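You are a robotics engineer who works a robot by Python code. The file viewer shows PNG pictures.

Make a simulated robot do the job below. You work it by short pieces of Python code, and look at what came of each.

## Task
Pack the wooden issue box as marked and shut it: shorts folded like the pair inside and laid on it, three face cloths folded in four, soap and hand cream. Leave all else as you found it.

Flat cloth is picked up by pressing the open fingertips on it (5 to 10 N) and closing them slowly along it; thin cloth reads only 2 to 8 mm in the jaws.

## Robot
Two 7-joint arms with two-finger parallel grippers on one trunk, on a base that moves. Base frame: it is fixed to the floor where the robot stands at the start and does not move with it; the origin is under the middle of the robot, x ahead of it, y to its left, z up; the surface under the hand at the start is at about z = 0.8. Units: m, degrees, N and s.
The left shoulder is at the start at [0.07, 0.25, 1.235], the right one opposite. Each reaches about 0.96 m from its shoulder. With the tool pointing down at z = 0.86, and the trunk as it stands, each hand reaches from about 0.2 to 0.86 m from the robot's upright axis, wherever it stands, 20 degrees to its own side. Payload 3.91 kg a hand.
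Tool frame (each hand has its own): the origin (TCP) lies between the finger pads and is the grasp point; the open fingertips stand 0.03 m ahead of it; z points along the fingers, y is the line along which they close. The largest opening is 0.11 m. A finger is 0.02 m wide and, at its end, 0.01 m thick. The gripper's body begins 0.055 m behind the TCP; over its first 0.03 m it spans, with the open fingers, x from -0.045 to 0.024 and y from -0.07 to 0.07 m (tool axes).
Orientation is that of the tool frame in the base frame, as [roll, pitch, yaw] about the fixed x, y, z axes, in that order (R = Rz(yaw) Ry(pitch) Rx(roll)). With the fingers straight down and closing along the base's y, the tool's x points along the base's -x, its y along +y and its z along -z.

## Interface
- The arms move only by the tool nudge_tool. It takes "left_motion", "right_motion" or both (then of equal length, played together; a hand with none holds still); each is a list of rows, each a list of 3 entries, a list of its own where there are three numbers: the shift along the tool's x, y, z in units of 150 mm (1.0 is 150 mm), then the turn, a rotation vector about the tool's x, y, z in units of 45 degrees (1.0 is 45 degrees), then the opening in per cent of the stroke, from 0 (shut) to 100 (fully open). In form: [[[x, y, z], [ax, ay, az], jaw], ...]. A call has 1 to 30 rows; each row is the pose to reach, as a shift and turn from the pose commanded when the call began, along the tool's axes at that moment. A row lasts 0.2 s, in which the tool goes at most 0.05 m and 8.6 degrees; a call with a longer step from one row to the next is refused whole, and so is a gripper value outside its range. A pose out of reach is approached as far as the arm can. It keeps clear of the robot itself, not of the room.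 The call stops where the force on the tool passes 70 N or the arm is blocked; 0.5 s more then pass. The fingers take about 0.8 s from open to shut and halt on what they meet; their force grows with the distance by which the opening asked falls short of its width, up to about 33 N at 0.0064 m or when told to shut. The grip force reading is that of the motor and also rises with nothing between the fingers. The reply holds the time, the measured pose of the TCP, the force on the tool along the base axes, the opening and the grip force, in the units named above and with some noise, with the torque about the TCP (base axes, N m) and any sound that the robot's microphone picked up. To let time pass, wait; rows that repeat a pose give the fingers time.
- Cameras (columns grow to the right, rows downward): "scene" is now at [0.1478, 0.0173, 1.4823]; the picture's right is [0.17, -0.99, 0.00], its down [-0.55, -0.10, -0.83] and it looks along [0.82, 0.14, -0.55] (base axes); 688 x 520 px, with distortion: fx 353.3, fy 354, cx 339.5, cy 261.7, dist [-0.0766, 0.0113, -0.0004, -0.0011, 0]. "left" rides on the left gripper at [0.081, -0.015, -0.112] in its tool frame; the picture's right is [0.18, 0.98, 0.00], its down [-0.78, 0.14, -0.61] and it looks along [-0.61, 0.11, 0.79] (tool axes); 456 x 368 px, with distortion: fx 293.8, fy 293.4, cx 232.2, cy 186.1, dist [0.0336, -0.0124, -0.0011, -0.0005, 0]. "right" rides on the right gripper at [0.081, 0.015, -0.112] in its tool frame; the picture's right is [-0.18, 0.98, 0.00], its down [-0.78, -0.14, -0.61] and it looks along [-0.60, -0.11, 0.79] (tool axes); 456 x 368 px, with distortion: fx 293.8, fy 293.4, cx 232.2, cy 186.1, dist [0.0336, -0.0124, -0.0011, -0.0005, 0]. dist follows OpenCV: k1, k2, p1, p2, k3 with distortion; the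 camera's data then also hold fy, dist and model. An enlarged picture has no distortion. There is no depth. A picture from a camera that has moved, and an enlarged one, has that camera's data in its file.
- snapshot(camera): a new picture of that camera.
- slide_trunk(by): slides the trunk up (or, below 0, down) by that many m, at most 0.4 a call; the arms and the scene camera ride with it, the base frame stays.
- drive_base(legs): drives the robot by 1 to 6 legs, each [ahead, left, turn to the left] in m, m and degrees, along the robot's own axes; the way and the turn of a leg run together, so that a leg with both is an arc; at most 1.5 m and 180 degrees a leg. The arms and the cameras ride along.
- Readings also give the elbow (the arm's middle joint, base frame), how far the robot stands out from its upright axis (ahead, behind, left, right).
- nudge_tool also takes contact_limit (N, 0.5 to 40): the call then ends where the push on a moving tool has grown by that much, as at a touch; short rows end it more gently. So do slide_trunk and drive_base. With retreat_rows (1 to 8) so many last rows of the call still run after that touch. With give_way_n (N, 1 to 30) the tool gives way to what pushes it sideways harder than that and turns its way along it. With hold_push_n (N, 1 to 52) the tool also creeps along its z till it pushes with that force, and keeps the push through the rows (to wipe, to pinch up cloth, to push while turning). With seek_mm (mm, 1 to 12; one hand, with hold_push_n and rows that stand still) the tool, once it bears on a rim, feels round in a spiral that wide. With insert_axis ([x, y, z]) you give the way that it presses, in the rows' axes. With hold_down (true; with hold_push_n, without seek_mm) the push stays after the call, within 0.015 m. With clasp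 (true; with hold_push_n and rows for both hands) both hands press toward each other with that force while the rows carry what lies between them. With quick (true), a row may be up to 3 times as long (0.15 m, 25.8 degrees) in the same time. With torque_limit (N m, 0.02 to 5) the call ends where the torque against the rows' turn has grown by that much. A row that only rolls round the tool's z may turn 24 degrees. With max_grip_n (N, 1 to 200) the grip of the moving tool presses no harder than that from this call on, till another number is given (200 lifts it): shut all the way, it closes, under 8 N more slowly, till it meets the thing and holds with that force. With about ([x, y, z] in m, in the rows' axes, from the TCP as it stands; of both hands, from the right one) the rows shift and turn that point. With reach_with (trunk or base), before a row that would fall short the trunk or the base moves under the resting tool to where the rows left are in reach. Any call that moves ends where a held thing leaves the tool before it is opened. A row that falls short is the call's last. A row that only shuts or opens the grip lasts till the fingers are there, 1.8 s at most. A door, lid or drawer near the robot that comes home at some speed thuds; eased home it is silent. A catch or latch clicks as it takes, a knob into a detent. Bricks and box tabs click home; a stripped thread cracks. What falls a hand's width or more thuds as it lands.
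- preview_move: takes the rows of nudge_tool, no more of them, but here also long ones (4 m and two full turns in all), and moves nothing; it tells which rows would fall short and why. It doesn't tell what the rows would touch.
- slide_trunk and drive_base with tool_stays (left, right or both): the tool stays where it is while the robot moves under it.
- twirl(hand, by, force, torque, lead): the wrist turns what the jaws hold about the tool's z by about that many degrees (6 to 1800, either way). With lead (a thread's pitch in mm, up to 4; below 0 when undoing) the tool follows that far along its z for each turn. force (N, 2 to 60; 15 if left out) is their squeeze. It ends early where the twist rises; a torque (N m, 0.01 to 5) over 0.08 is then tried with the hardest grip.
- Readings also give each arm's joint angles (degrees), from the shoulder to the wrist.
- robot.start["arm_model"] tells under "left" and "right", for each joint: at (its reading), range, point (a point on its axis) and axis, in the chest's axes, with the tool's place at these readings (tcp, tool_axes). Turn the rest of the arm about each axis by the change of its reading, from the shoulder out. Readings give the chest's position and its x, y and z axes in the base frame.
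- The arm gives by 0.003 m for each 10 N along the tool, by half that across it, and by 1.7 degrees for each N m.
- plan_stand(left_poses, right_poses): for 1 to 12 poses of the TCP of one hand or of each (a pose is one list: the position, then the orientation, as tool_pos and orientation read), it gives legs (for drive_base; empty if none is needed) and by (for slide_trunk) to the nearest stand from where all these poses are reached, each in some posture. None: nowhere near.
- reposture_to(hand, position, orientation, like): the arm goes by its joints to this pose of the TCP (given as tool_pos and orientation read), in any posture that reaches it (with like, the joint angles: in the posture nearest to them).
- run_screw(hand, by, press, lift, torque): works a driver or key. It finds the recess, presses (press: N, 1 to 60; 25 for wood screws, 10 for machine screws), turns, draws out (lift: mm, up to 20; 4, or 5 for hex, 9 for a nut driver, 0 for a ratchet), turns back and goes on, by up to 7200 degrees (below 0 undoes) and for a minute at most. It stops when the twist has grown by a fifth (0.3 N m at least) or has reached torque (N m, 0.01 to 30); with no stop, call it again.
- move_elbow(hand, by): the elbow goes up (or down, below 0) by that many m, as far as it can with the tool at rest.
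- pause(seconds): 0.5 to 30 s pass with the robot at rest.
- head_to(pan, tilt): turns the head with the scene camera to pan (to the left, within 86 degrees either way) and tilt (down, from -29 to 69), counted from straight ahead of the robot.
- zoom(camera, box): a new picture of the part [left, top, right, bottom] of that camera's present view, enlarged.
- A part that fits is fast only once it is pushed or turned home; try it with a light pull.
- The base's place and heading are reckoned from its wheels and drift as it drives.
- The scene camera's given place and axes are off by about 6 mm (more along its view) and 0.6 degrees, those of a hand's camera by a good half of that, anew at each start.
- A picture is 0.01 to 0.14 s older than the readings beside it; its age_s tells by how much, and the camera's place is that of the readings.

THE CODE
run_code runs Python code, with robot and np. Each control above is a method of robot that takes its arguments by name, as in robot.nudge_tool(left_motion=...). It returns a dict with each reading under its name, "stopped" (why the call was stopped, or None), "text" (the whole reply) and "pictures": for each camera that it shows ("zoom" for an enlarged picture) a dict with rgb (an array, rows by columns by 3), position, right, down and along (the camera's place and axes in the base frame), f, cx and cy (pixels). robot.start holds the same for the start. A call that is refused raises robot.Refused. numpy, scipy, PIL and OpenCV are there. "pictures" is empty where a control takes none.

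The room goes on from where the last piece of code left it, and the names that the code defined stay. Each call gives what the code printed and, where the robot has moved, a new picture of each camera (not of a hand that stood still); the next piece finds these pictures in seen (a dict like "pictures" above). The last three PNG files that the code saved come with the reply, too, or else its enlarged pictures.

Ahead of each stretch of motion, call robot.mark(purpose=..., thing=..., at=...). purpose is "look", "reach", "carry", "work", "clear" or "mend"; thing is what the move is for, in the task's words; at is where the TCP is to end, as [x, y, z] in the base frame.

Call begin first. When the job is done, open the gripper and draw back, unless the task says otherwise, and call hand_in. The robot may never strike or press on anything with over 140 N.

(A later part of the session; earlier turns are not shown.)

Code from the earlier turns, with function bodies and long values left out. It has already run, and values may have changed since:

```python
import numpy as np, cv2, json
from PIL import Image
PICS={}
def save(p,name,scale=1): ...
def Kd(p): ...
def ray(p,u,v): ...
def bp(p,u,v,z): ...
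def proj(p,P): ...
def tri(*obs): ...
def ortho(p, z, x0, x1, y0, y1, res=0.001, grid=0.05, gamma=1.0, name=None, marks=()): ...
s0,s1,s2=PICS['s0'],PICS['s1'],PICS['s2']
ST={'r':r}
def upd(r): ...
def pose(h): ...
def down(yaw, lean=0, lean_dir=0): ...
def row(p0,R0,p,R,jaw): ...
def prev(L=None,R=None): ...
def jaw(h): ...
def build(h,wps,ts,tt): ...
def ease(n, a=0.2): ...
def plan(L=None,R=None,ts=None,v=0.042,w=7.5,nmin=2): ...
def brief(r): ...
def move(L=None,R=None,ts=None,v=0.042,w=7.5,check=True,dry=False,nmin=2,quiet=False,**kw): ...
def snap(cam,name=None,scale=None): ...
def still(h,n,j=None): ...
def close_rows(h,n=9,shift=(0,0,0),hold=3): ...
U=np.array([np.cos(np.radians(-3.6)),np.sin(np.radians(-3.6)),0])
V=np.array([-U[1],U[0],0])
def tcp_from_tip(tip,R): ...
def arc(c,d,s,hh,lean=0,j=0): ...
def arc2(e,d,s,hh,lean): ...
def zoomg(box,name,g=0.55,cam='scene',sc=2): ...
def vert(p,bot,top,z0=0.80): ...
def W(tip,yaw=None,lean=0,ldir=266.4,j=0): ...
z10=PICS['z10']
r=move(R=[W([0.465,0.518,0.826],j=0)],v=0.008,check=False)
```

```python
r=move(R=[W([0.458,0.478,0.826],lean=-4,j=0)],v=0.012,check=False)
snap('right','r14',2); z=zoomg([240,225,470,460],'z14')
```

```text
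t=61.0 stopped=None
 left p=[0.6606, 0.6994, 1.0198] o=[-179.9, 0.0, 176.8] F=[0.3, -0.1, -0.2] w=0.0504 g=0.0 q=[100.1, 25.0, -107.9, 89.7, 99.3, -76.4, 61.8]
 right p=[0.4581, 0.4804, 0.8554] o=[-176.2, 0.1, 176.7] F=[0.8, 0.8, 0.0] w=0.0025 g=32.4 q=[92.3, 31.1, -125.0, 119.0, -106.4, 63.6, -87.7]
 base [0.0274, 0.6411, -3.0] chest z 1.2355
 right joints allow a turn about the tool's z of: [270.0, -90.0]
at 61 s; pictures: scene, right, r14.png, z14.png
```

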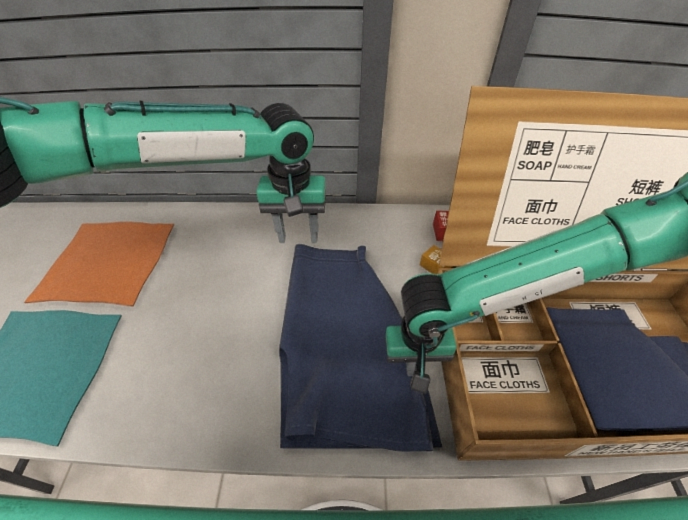

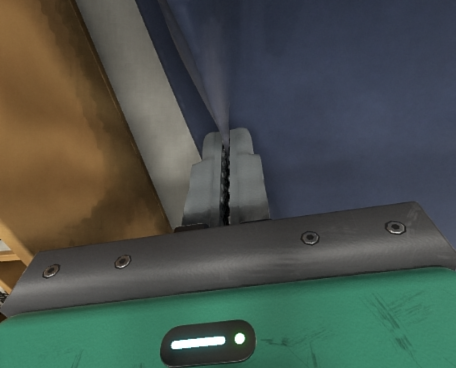

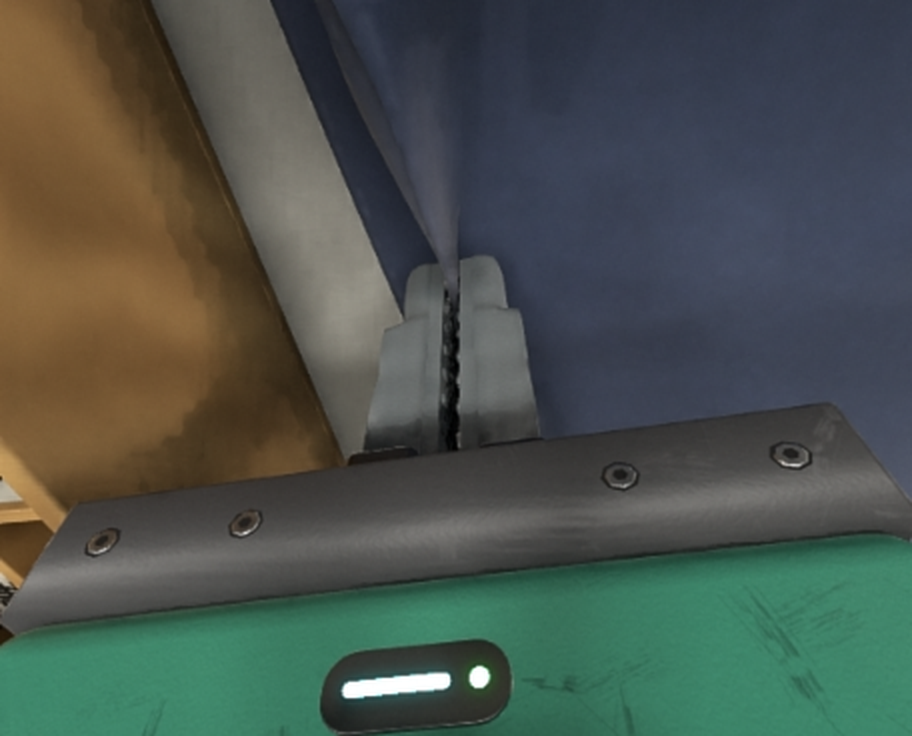

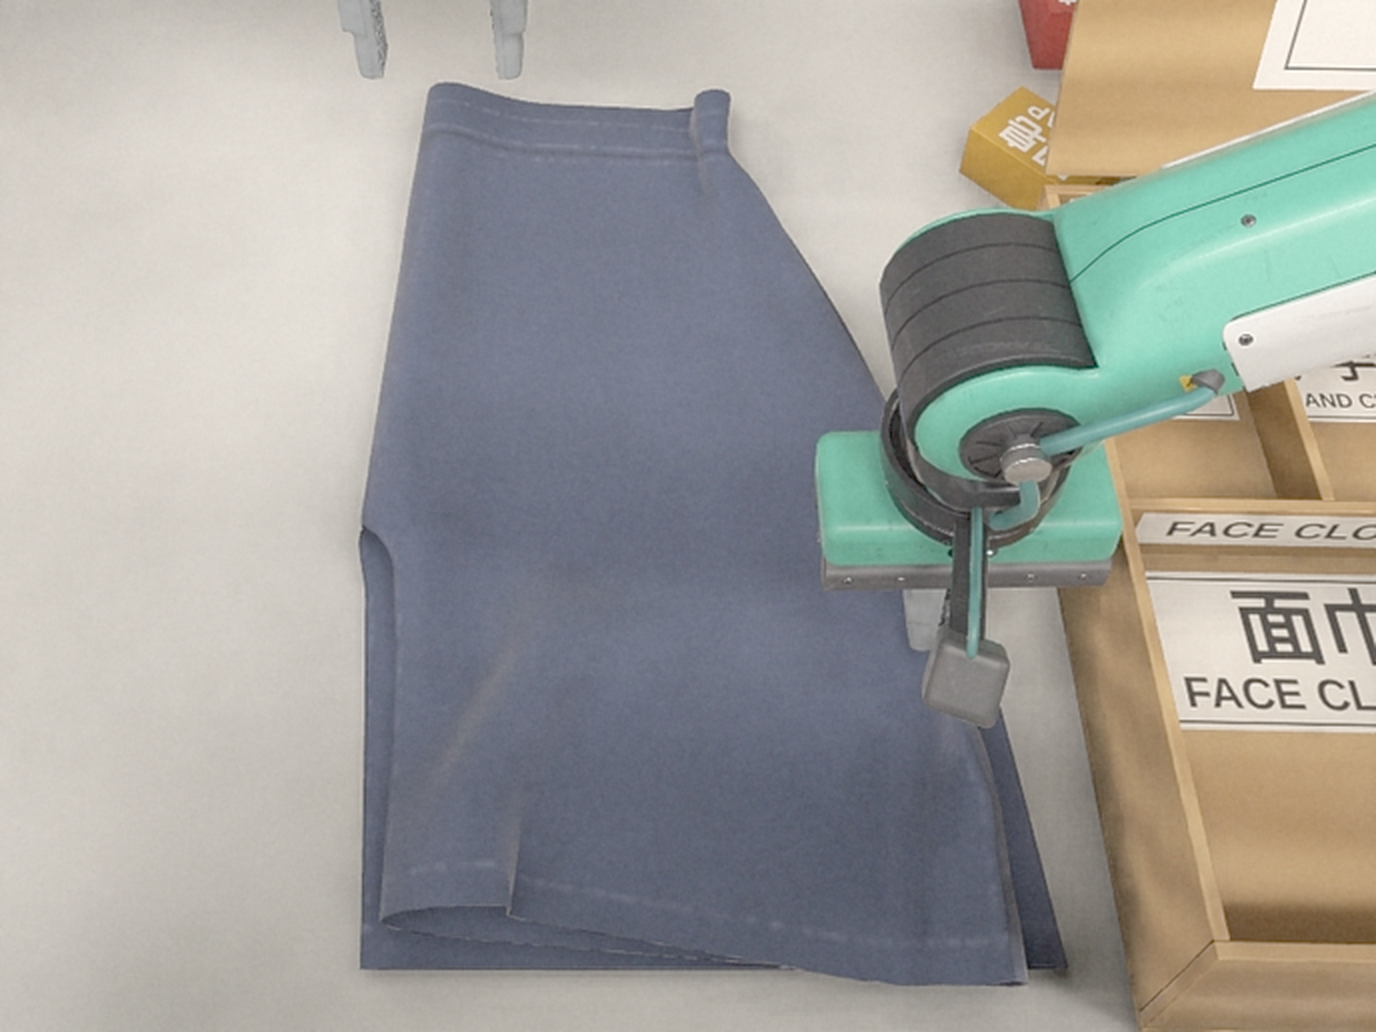

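```python
robot.mark(purpose="clear",thing="shorts",at=[0.48,0.49,0.93])
r=move(R=[W([0.458,0.476,0.822],lean=-4,j=0.026),W([0.459,0.474,0.85],lean=-2,j=0.035),W([0.475,0.49,0.90],j=0.045)],ts=[3,5,8],v=0.02,nmin=7,check=False)
z=zoomg([240,225,470,460],'z15')
ortho(z,0.808,0.28,0.86,0.38,0.82,res=0.0006,grid=0.02,gamma=0.55,name='o15')
for yr in (266.6,86.6):
    move(L=[W([0.57,0.70,0.93],yaw=110,j=0.07),W([0.548,0.695,0.81],yaw=86.6,j=0.08)],R=[W([0.52,0.51,0.91],yaw=(yr*3+176.6)/4,j=0.07),W([0.537,0.515,0.81],yaw=yr,j=0.08)],dry=True)
z3=PICS['z3']
for k,(u,v,zz) in {'wl':(273,99,0.83),'wr':(800,139,0.83),'fl':(131,820,0.835),'fr':(1060,915,0.83),'leg1':(1082,331,0.82),'leg2':(1137,372,0.812)}.items(): print(k,bp(z3,u/2,v/2,zz))
print(tri((z3,400,69.5),(s0,412,420),(s1,558,421)),tri((z3,136.5,49.5),(s0,324,405),(s1,476,352)))
```

```text
t=63.7 stopped=None
 left p=[0.6605, 0.6991, 1.0198] o=[-179.9, 0.0, 176.7] F=[0.3, 0.1, -0.6] w=0.0504 g=0.1 q=[100.2, 25.0, -107.9, 89.7, 99.4, -76.5, 61.8]
 right p=[0.4752, 0.4902, 0.9303] o=[-179.8, -0.3, 176.7] F=[0.0, -0.2, 0.1] w=0.0448 g=0.0 q=[99.7, 33.8, -120.1, 121.2, -96.0, 65.0, -93.0]
 base [0.0274, 0.641, -3.0] chest z 1.2343
 right joints allow a turn about the tool's z of: [270.0, -80.0]
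PREVIEW n=14: right hand would fall short: row 12, 13, 14 (row 12: joint 7 at its end (1 is at the shoulder); short by 0.039 m and 8.0 degrees; another posture of the arm reaches the last pose; with reach_with the robot looks for a place from which the rows are in reach)
PREVIEW n=14: every row is in reach
wl [0.5704 0.1223 0.83  ]
wr [ 0.5536 -0.0611  0.83  ]
fl [0.3166 0.1391 0.835 ]
fr [ 0.2919 -0.1216  0.83  ]
leg1 [ 0.4835 -0.152   0.82  ]
leg2 [ 0.4725 -0.1703  0.812 ]
(array([ 0.6201, -0.0707,  0.7407]), [0.0043254971740354755, 0.009094184114380562, 0.005574479287226918]) (array([0.6074, 0.1319, 0.782 ]), [0.002270456206907985, 0.0008925353948794733, 0.0014889226973072755])
at 64 s; pictures: scene, right, z15.png, o15.png
```

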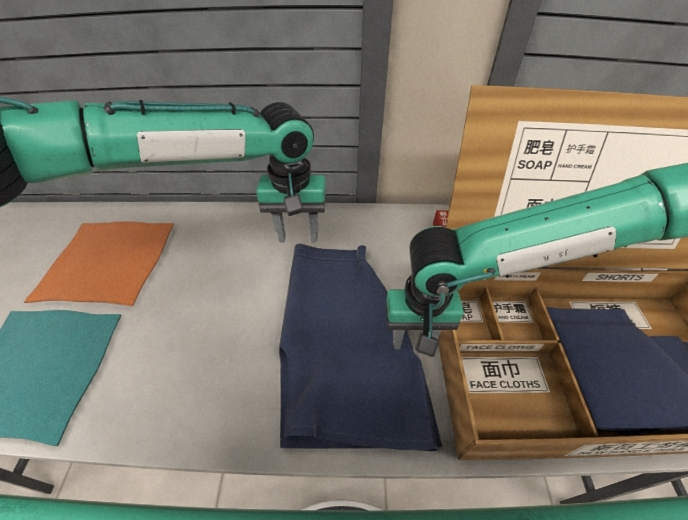

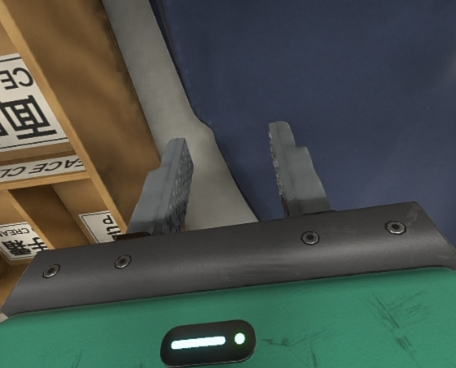

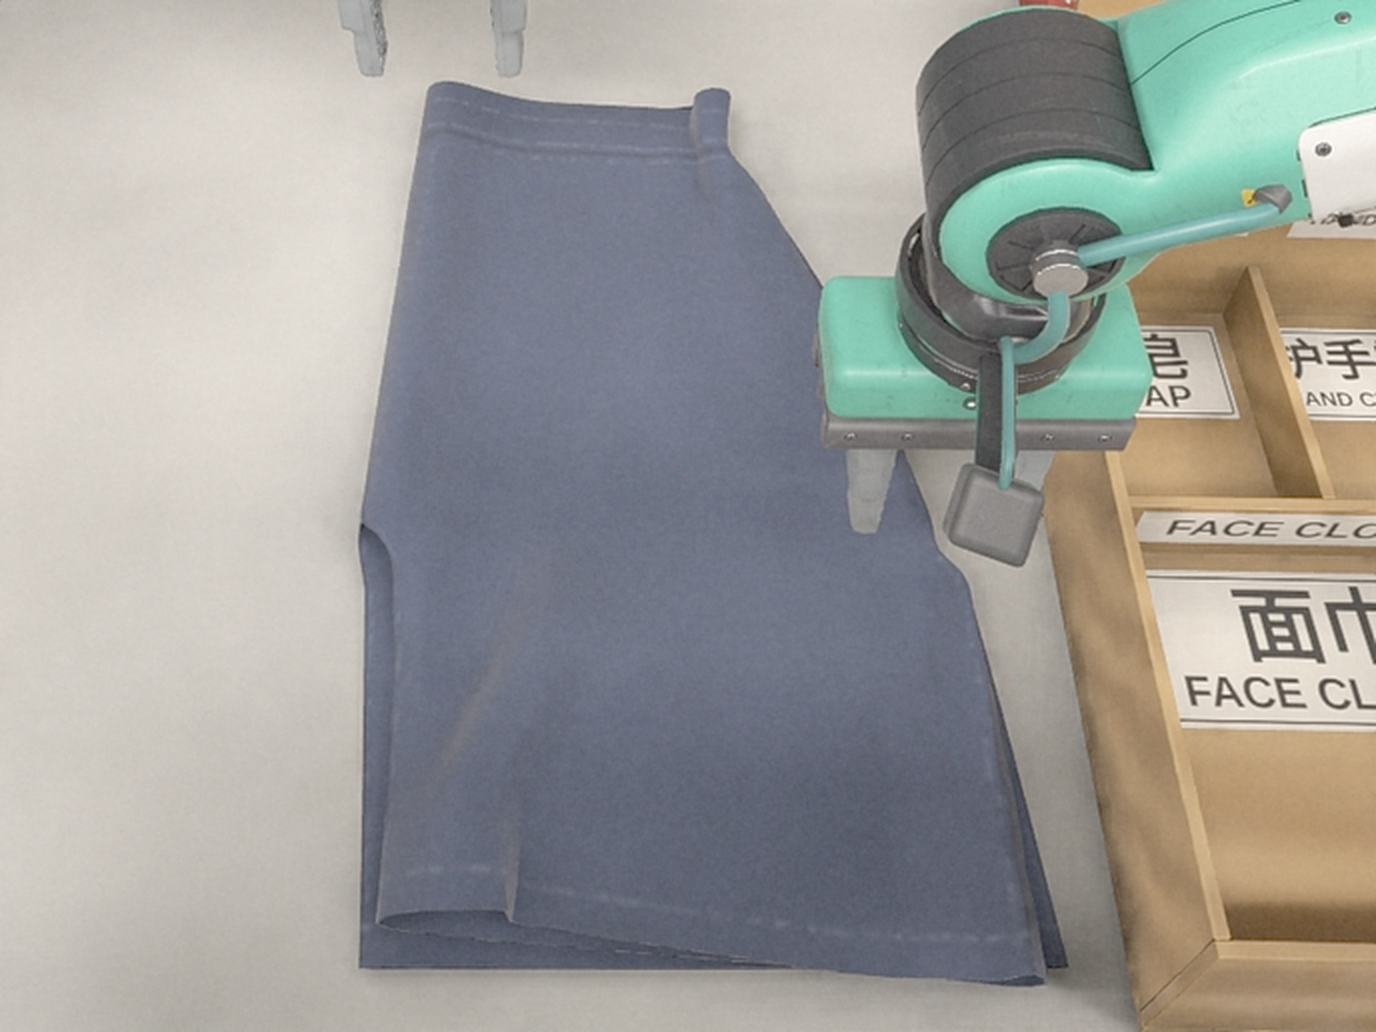

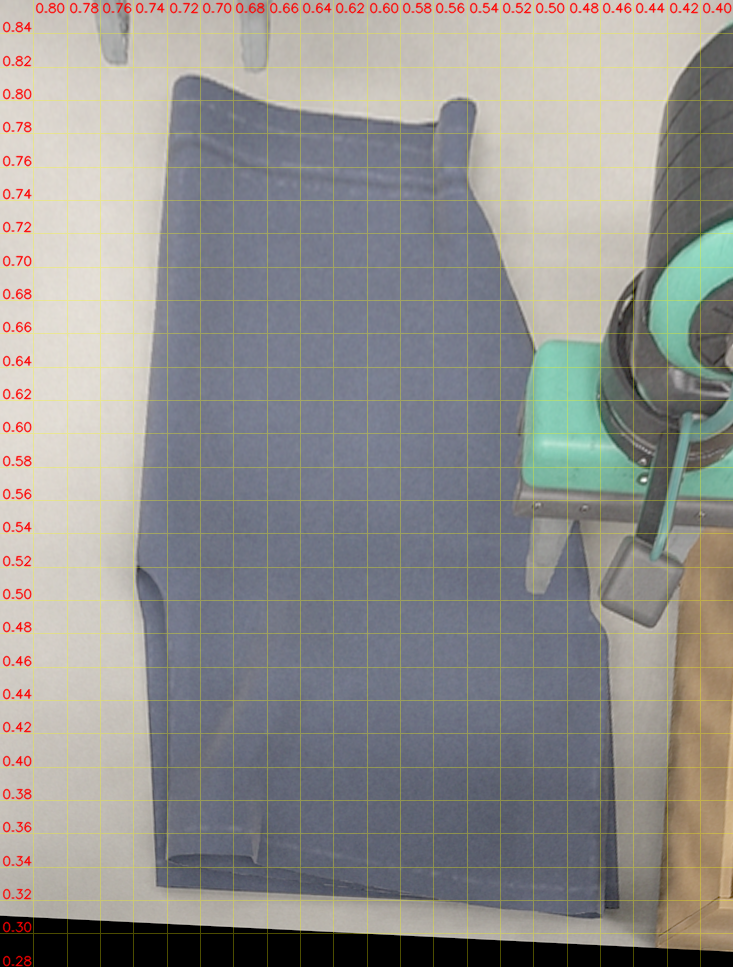

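```python
YC=86.6
gL=np.array([0.546,0.692]); gR=np.array([0.535,0.512])
robot.mark(purpose="reach",thing="shorts (cross-fold line)",at=[*gL,0.835])
r=move(L=[W([0.56,0.705,0.90],yaw=100,j=0.075),W([*gL,0.85],yaw=YC,j=0.075),W([*gL,0.817],yaw=YC,j=0.075)],R=[W([0.525,0.505,0.89],yaw=100,j=0.075),W([*gR,0.85],yaw=YC,j=0.075),W([*gR,0.817],yaw=YC,j=0.075)],quiet=True)
r=upd(robot.nudge_tool(left_motion=still('left',7),right_motion=still('right',7),hold_push_n=8)); brief(r)
```

```text
t=69.2 stopped=None
 left p=[0.5456, 0.692, 0.8344] o=[179.8, 0.1, 86.5] F=[0.1, 1.6, 8.6] w=0.0745 g=0.0 q=[84.6, 24.8, -115.8, 102.0, 77.9, -63.6, -9.4]
 right p=[0.5356, 0.5122, 0.836] o=[179.5, 0.0, 86.5] F=[0.4, -1.4, 7.4] w=0.0739 g=0.0 q=[87.1, 27.2, -119.1, 104.0, -101.6, 61.2, -8.8]
 base [0.0274, 0.641, -3.0] chest z 1.2363
 left joints allow a turn about the tool's z of: [160.0, -190.0] | right joints allow a turn about the tool's z of: [190.0, -160.0]
at 69 s; pictures: scene, right, left
```

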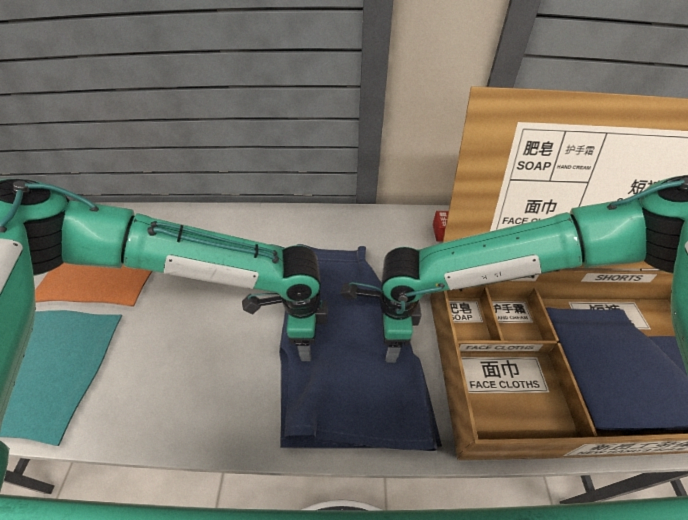

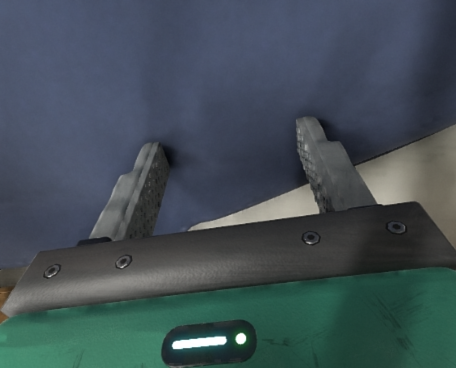

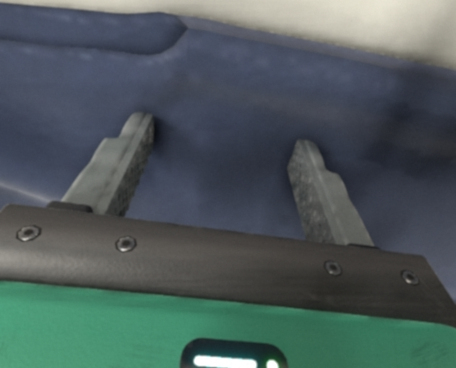

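```python
r=upd(robot.nudge_tool(left_motion=close_rows('left',n=11),right_motion=close_rows('right',n=11),hold_push_n=8))
ST['jaw_left']=ST['jaw_right']=0.0
brief(r); snap('left','l16');snap('right','r16')
robot.mark(purpose="carry",thing="shorts",at=[0.36,0.08,0.88])
r=move(L=[W([*gL,0.93],yaw=YC)],R=[W([*gR,0.93],yaw=YC)],v=0.025)
z=zoomg([240,225,470,460],'z16')
```

```text
t=74.8 stopped=None
 left p=[0.5461, 0.6917, 0.8342] o=[179.6, 0.3, 86.6] F=[1.7, -0.9, 9.2] w=0.0104 g=29.0 q=[84.4, 25.0, -115.5, 102.1, 77.6, -63.7, -9.2]
 right p=[0.5358, 0.5126, 0.8378] o=[179.3, -0.4, 86.7] F=[1.7, 1.2, 5.7] w=0.0087 g=30.7 q=[87.2, 27.4, -118.8, 104.4, -101.9, 61.1, -8.7]
 base [0.0274, 0.641, -3.0] chest z 1.2361
 left joints allow a turn about the tool's z of: [160.0, -190.0] | right joints allow a turn about the tool's z of: [190.0, -160.0]
t=77.7 stopped=None
 left p=[0.5465, 0.6911, 0.9563] o=[-179.6, -0.1, 86.7] F=[-0.3, -1.6, -1.4] w=0.0101 g=27.8 q=[95.1, 28.0, -109.5, 108.9, 88.9, -72.5, -10.1]
 right p=[0.5357, 0.5118, 0.9564] o=[-179.5, 0.0, 86.6] F=[0.1, 1.6, -1.3] w=0.0084 g=30.5 q=[97.8, 30.8, -113.0, 110.9, -90.1, 70.0, -10.8]
 base [0.0274, 0.641, -3.0] chest z 1.2349
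 left joints allow a turn about the tool's z of: [160.0, -180.0] | right joints allow a turn about the tool's z of: [180.0, -160.0]
at 78 s; pictures: scene, right, left, z16.png
```

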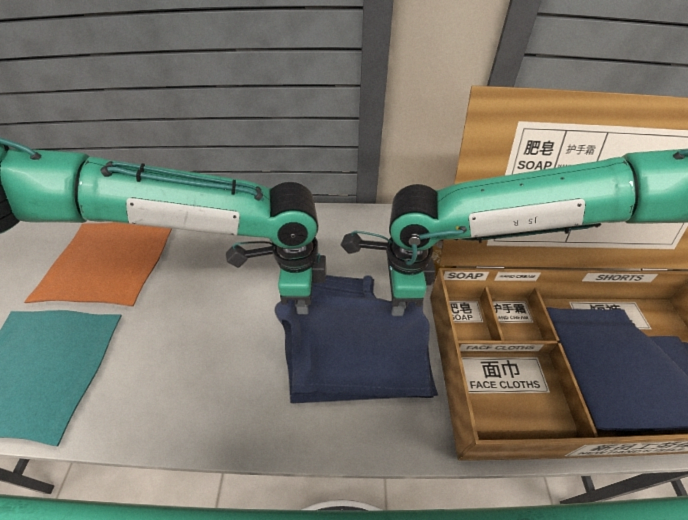

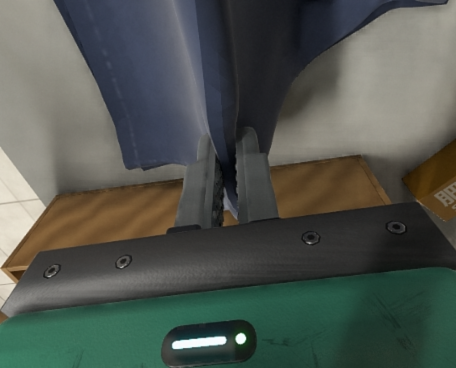

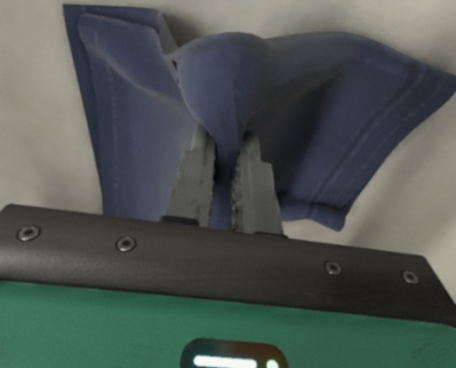

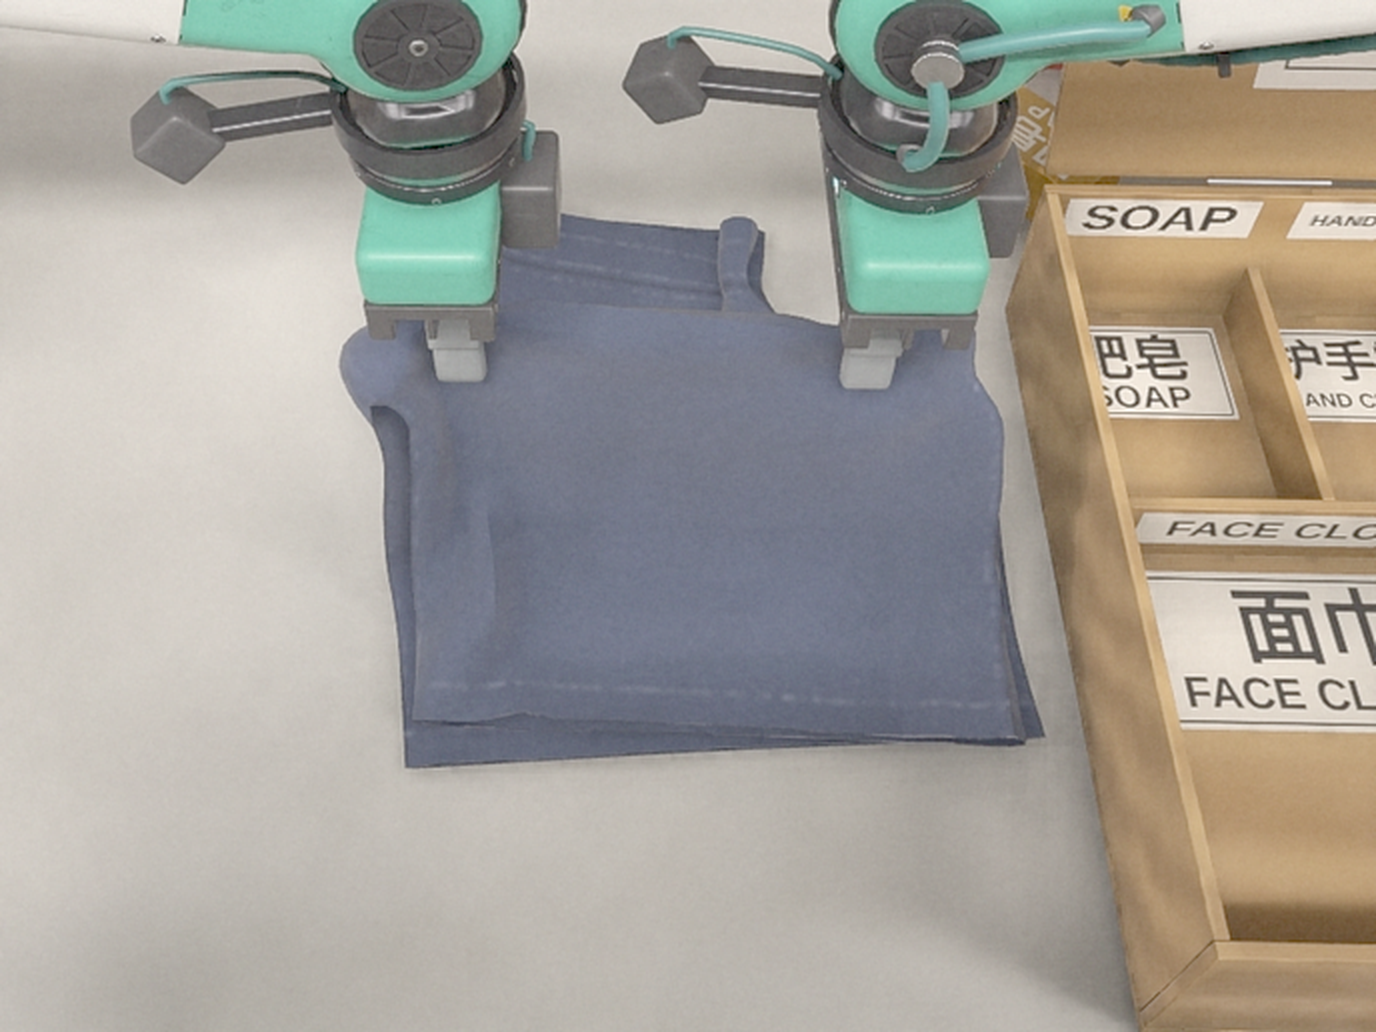

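```python
r=move(L=[W([*gL,1.05],yaw=YC),W([gL[0]-0.005,gL[1],1.19],yaw=YC)],R=[W([*gR,1.05],yaw=YC),W([gR[0]-0.005,gR[1],1.19],yaw=YC)],v=0.03)
s17=snap('scene','s17',2); snap('left','l17');snap('right','r17')
```

```text
t=80.3 stopped=None
 left p=[0.5409, 0.6917, 1.2212] o=[179.9, 0.2, 86.8] F=[-0.1, -2.6, -2.0] w=0.0101 g=28.0 q=[115.3, 29.8, -93.6, 105.7, 113.3, -92.6, -14.6]
 right p=[0.5294, 0.513, 1.2201] o=[180.0, 0.1, 86.5] F=[0.8, 2.6, -1.1] w=0.0084 g=30.9 q=[119.0, 32.8, -98.2, 107.6, -64.8, 90.4, -16.2]
 base [0.0273, 0.641, -3.0] chest z 1.235
 left joints allow a turn about the tool's z of: [160.0, -220.0] | right joints allow a turn about the tool's z of: [220.0, -160.0]
at 82 s; pictures: scene, right, left, s17.png
```

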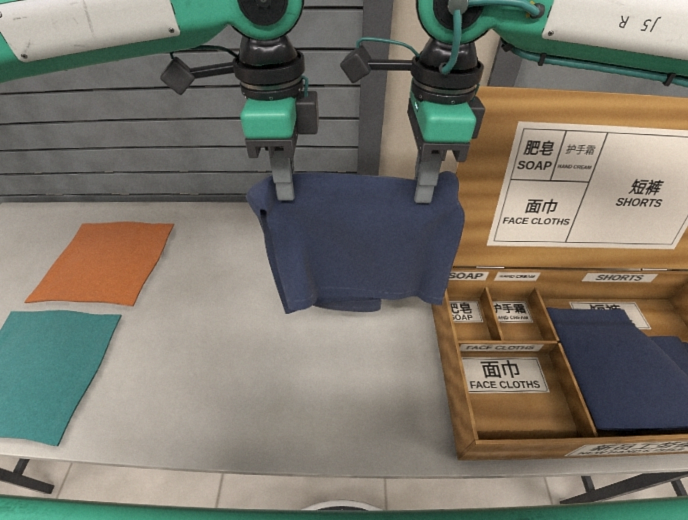

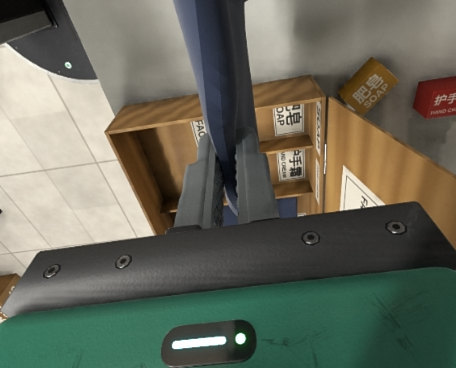

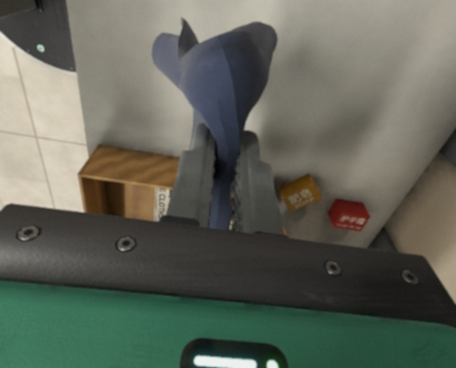

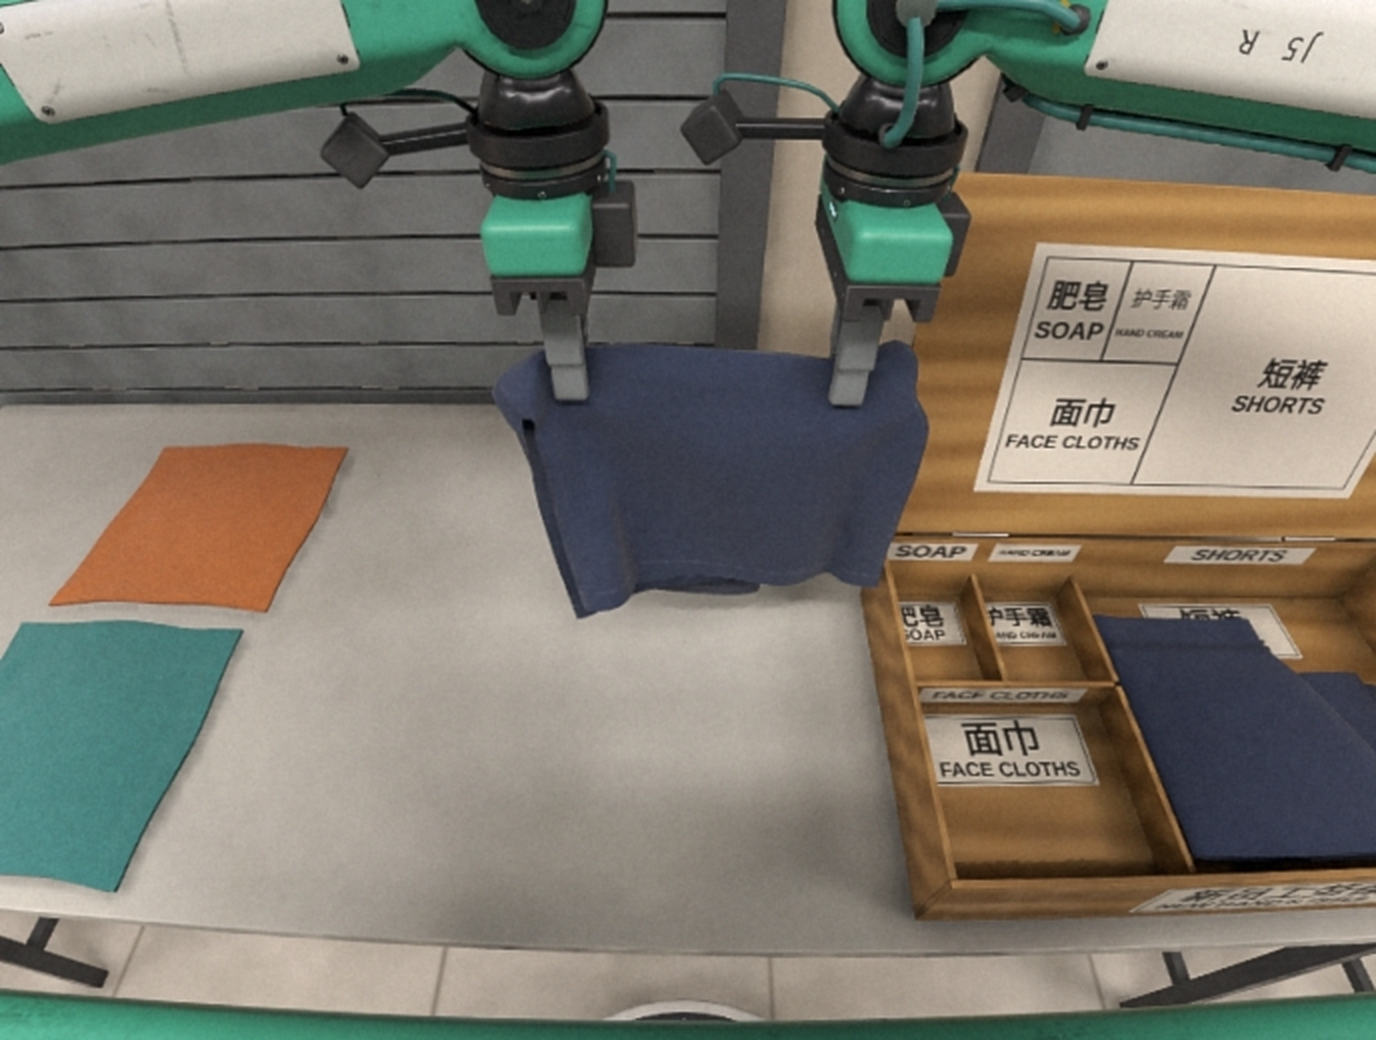

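```python
def bpx(p,u,v,n,P0):
    o,r=ray(p,u,v); n=np.array(n,float); return o+r*((np.array(P0)-o)@n)/(r@n)
print('waist end',bpx(s17,355,311,U,[0.545,0.6,0]),'hem L',bpx(s17,288,313,U,[0.50,0.6,0]),'hem R',bpx(s17,444,303,U,[0.51,0.6,0]),'fold L',bpx(s17,248,193,U,[0.525,0.6,0]),'fold R',bpx(s17,464,213,U,[0.52,0.6,0]))
print(ST['r']['right_elbow'],ST['r']['left_elbow'])
r=upd(robot.drive_base(legs=[[-0.055,-0.62,0]])); brief(r)
s18=snap('scene','s18',2); snap('left','l18');snap('right','r18')
```

```text
waist end [0.544  0.5845 0.8946] hem L [0.5065 0.7039 0.9532] hem R [0.4999 0.4399 0.9729] fold L [0.5332 0.7304 1.1865] fold R [0.5107 0.4528 1.1615]
[0.382, 0.1721, 1.4019] [0.4439, 1.0511, 1.3869]
t=88.2 stopped=None
 left p=[0.4521, 0.0639, 1.2201] o=[179.9, 0.2, 86.6] F=[0.1, -2.3, -2.1] w=0.0101 g=28.0 q=[115.3, 29.8, -93.6, 105.7, 113.2, -92.5, -14.6]
 right p=[0.4397, -0.115, 1.2192] o=[-180.0, 0.2, 86.3] F=[0.0, 2.4, -1.2] w=0.0084 g=30.7 q=[119.0, 32.7, -98.2, 107.6, -64.9, 90.3, -16.2]
 base [-0.0638, 0.0122, -3.3] chest z 1.2353
at 90 s; pictures: scene, right, left, s18.png
```

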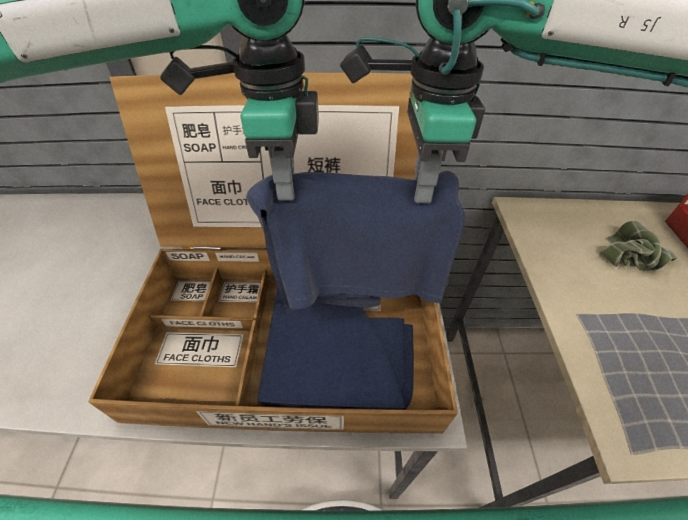

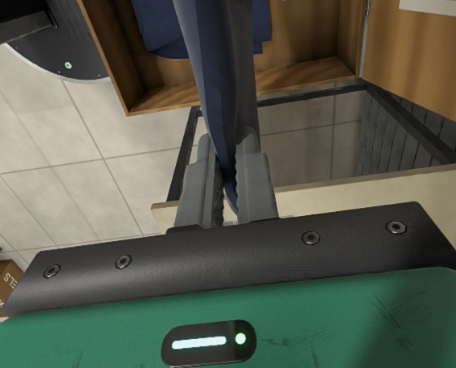

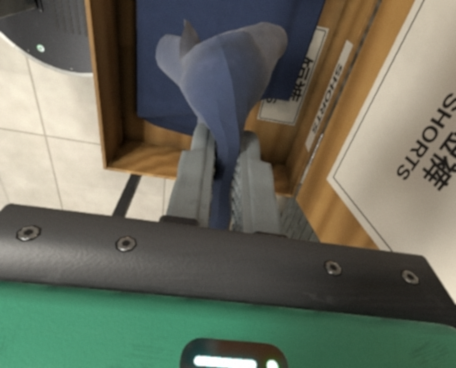

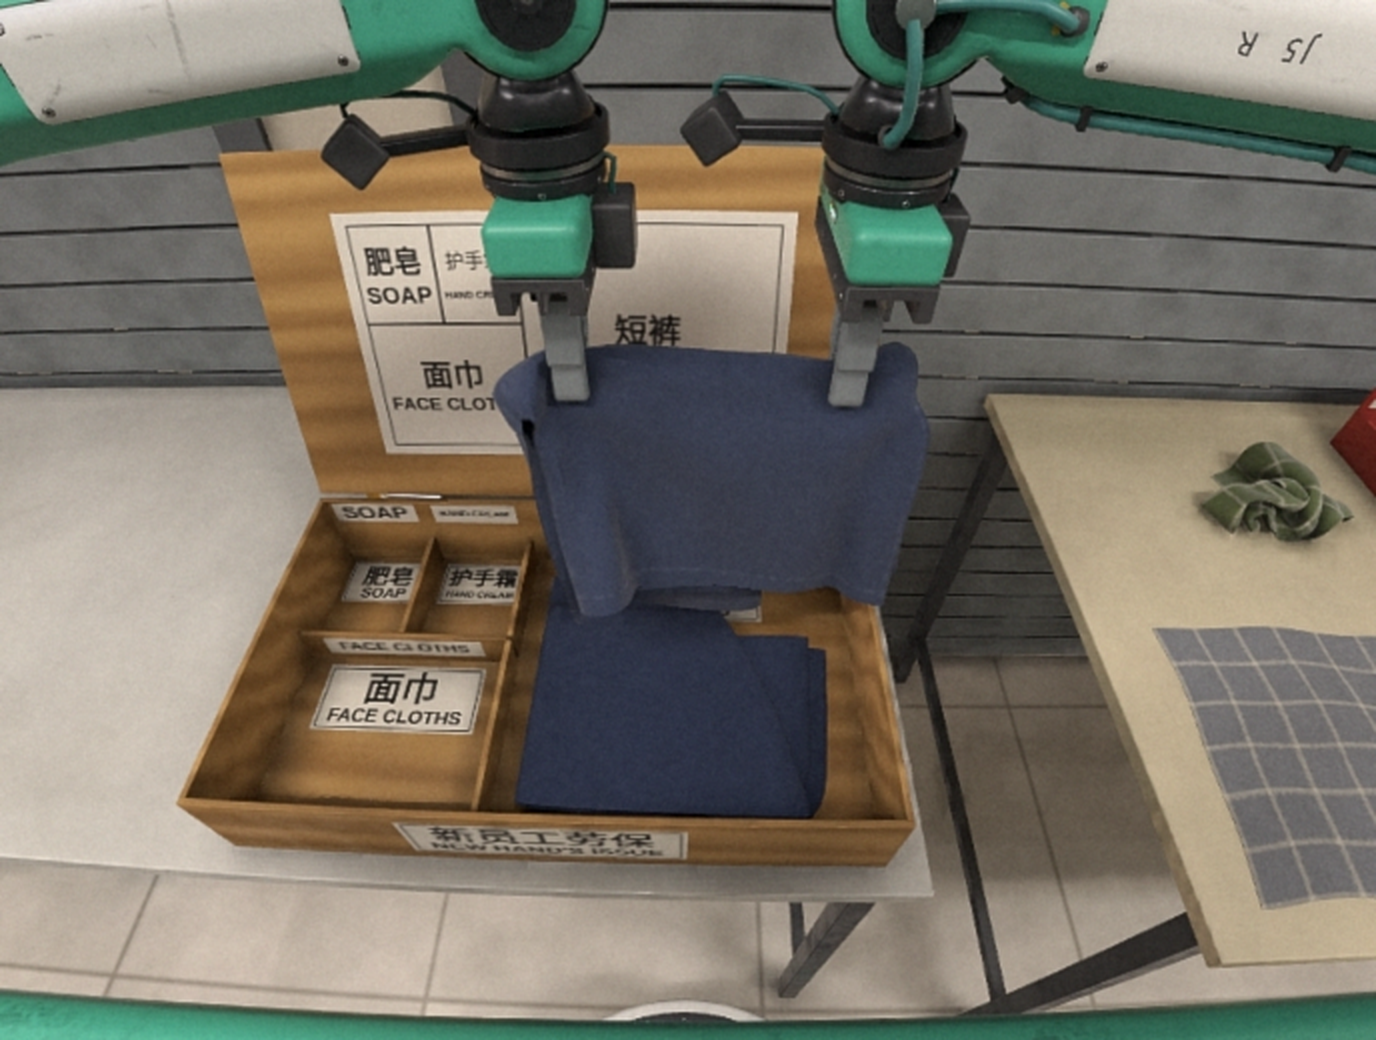

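```python
l18,r18=PICS['l18'],PICS['r18']
for h,px in (('left',(285,201)),('right',(423.5,203))):
    p,R=pose(h); w=ST['r'][h+'_grip_width']
    c=[p+R.apply([0,s*(w/2+0.01),0.03]) for s in (1,-1)]
    print(h,proj(s18,c),px)
for k,(u,v,zz) in {'FL':(89,401,.9),'FR':(457,410,.9),'BL':(160,250,.9),'divF':(237.5,405,.855),'mfl':(259,402,0.835),'mfr':(404,408,0.83),'leg1':(404,319,0.82),'leg2':(413,324,0.812),'FLb':(118,423,.8),'FRb':(444,432,.8)}.items(): print(k,bp(s18,u,v,zz))
print('FR top',tri((s18,457,410),(l18,104,170),(r18,127,116)),bp(l18,104,170,.9),bp(r18,127,116,.9))
print('BR top',bp(r18,361,78,.9))
print('mfr',tri((s18,404,408),(l18,138,115),(r18,148,52)))
a=ortho(l18,0.83,0.22,0.70,-0.28,0.2,res=0.001,grid=0.05,gamma=0.6);b=ortho(r18,0.83,0.22,0.70,-0.28,0.2,res=0.001,grid=0.05,gamma=0.6);c=ortho(s18,0.83,0.22,0.70,-0.28,0.2,res=0.001,grid=0.05,gamma=0.6)
Image.fromarray(np.hstack([a,b,c])).save('o18.png')
```

```text
left [[278.9676 178.7216]
 [275.9948 192.9757]] (285, 201)
right [[416.8345 181.165 ]
 [419.9953 194.6852]] (423.5, 203)
FL [0.2952 0.4017 0.9   ]
FR [ 0.2556 -0.1898  0.9   ]
BL [0.6327 0.3758 0.9   ]
divF [0.2991 0.1674 0.855 ]
mfl [0.3103 0.1351 0.835 ]
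mfr [ 0.2878 -0.1206  0.83  ]
leg1 [ 0.4775 -0.1541  0.82  ]
leg2 [ 0.469  -0.1732  0.812 ]
FLb [0.2915 0.4006 0.8   ]
FRb [ 0.2503 -0.1912  0.8   ]
FR top (array([ 0.2531, -0.1869,  0.9003]), [0.003320122952929654, 0.00438308216478476, 0.0014275479079699704]) [ 0.2523 -0.182   0.9   ] [ 0.2523 -0.1885  0.9   ]
BR top [ 0.6046 -0.2165  0.9   ]
mfr (array([ 0.2936, -0.1234,  0.8027]), [0.003966762044791732, 0.006435520365587975, 0.0037703956410517383])
at 90 s; pictures: o18.png
```

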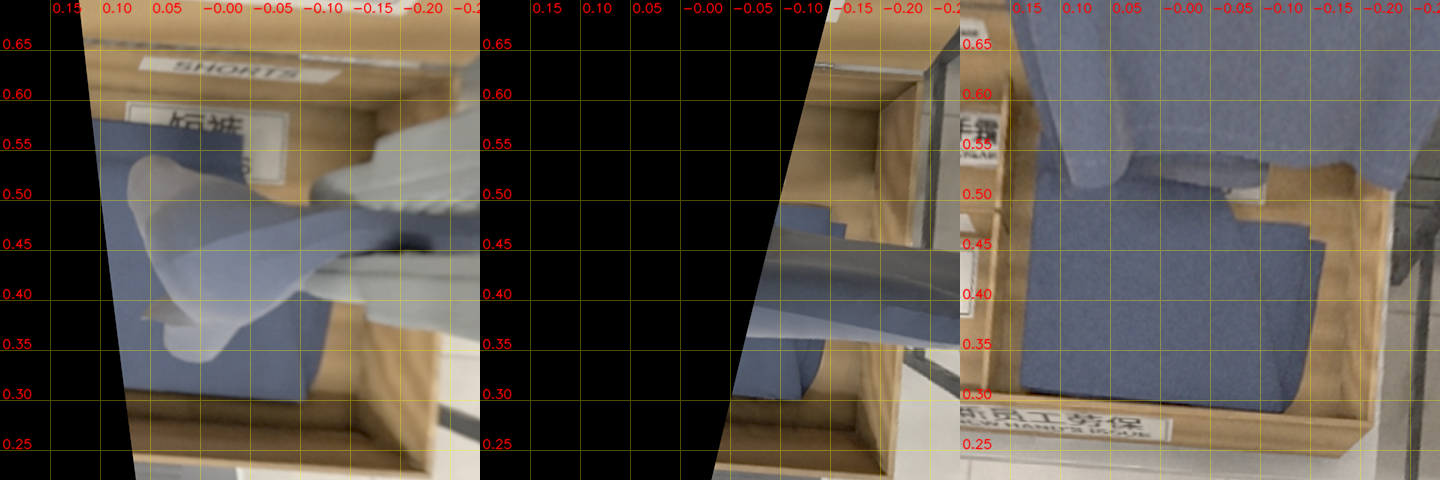

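```python
YC=86.4
def pair(x,z,lean=0,j=0,yl=0.084):
    c=np.array([0.35,yl,0])+U*(x-0.35); c[2]=z
    return W(c,yaw=YC,lean=lean,ldir=176.4,j=j),W(c-0.1785*V,yaw=YC,lean=lean,ldir=176.4,j=j)
def mv2(pts,**kw):
    P=[pair(*q) for q in pts]; return move(L=[a for a,b in P],R=[b for a,b in P],**kw)
mv2([(0.55,1.17),(0.60,1.125),(0.598,1.085),(0.565,1.05,3),(0.53,1.015,6),(0.42,0.905,18),(0.352,0.858,25)],dry=True)
r=mv2([(0.55,1.17),(0.60,1.125),(0.598,1.09),(0.565,1.052,3),(0.535,1.022,6)],v=0.02)
snap('left','l19',2);snap('right','r19',2);z=zoomg([220,200,480,420],'z19')
```

```text
PREVIEW n=15: every row is in reach
t=95.0 stopped=None
 left p=[0.5313, 0.0713, 1.0518] o=[174.3, -0.1, 86.5] F=[0.1, -0.2, -0.8] w=0.0101 g=28.2 q=[101.3, 29.2, -103.2, 101.7, 92.5, -78.7, -18.7]
 right p=[0.5201, -0.1058, 1.052] o=[174.0, -0.1, 86.5] F=[0.0, -0.2, -1.1] w=0.0084 g=30.4 q=[105.2, 28.0, -108.1, 101.9, -84.9, 74.9, -17.6]
 base [-0.0638, 0.0121, -3.3] chest z 1.2349
 left joints allow a turn about the tool's z of: [150.0, -190.0] | right joints allow a turn about the tool's z of: [190.0, -150.0]
at 96 s; pictures: scene, right, left, l19.png, r19.png, z19.png
```

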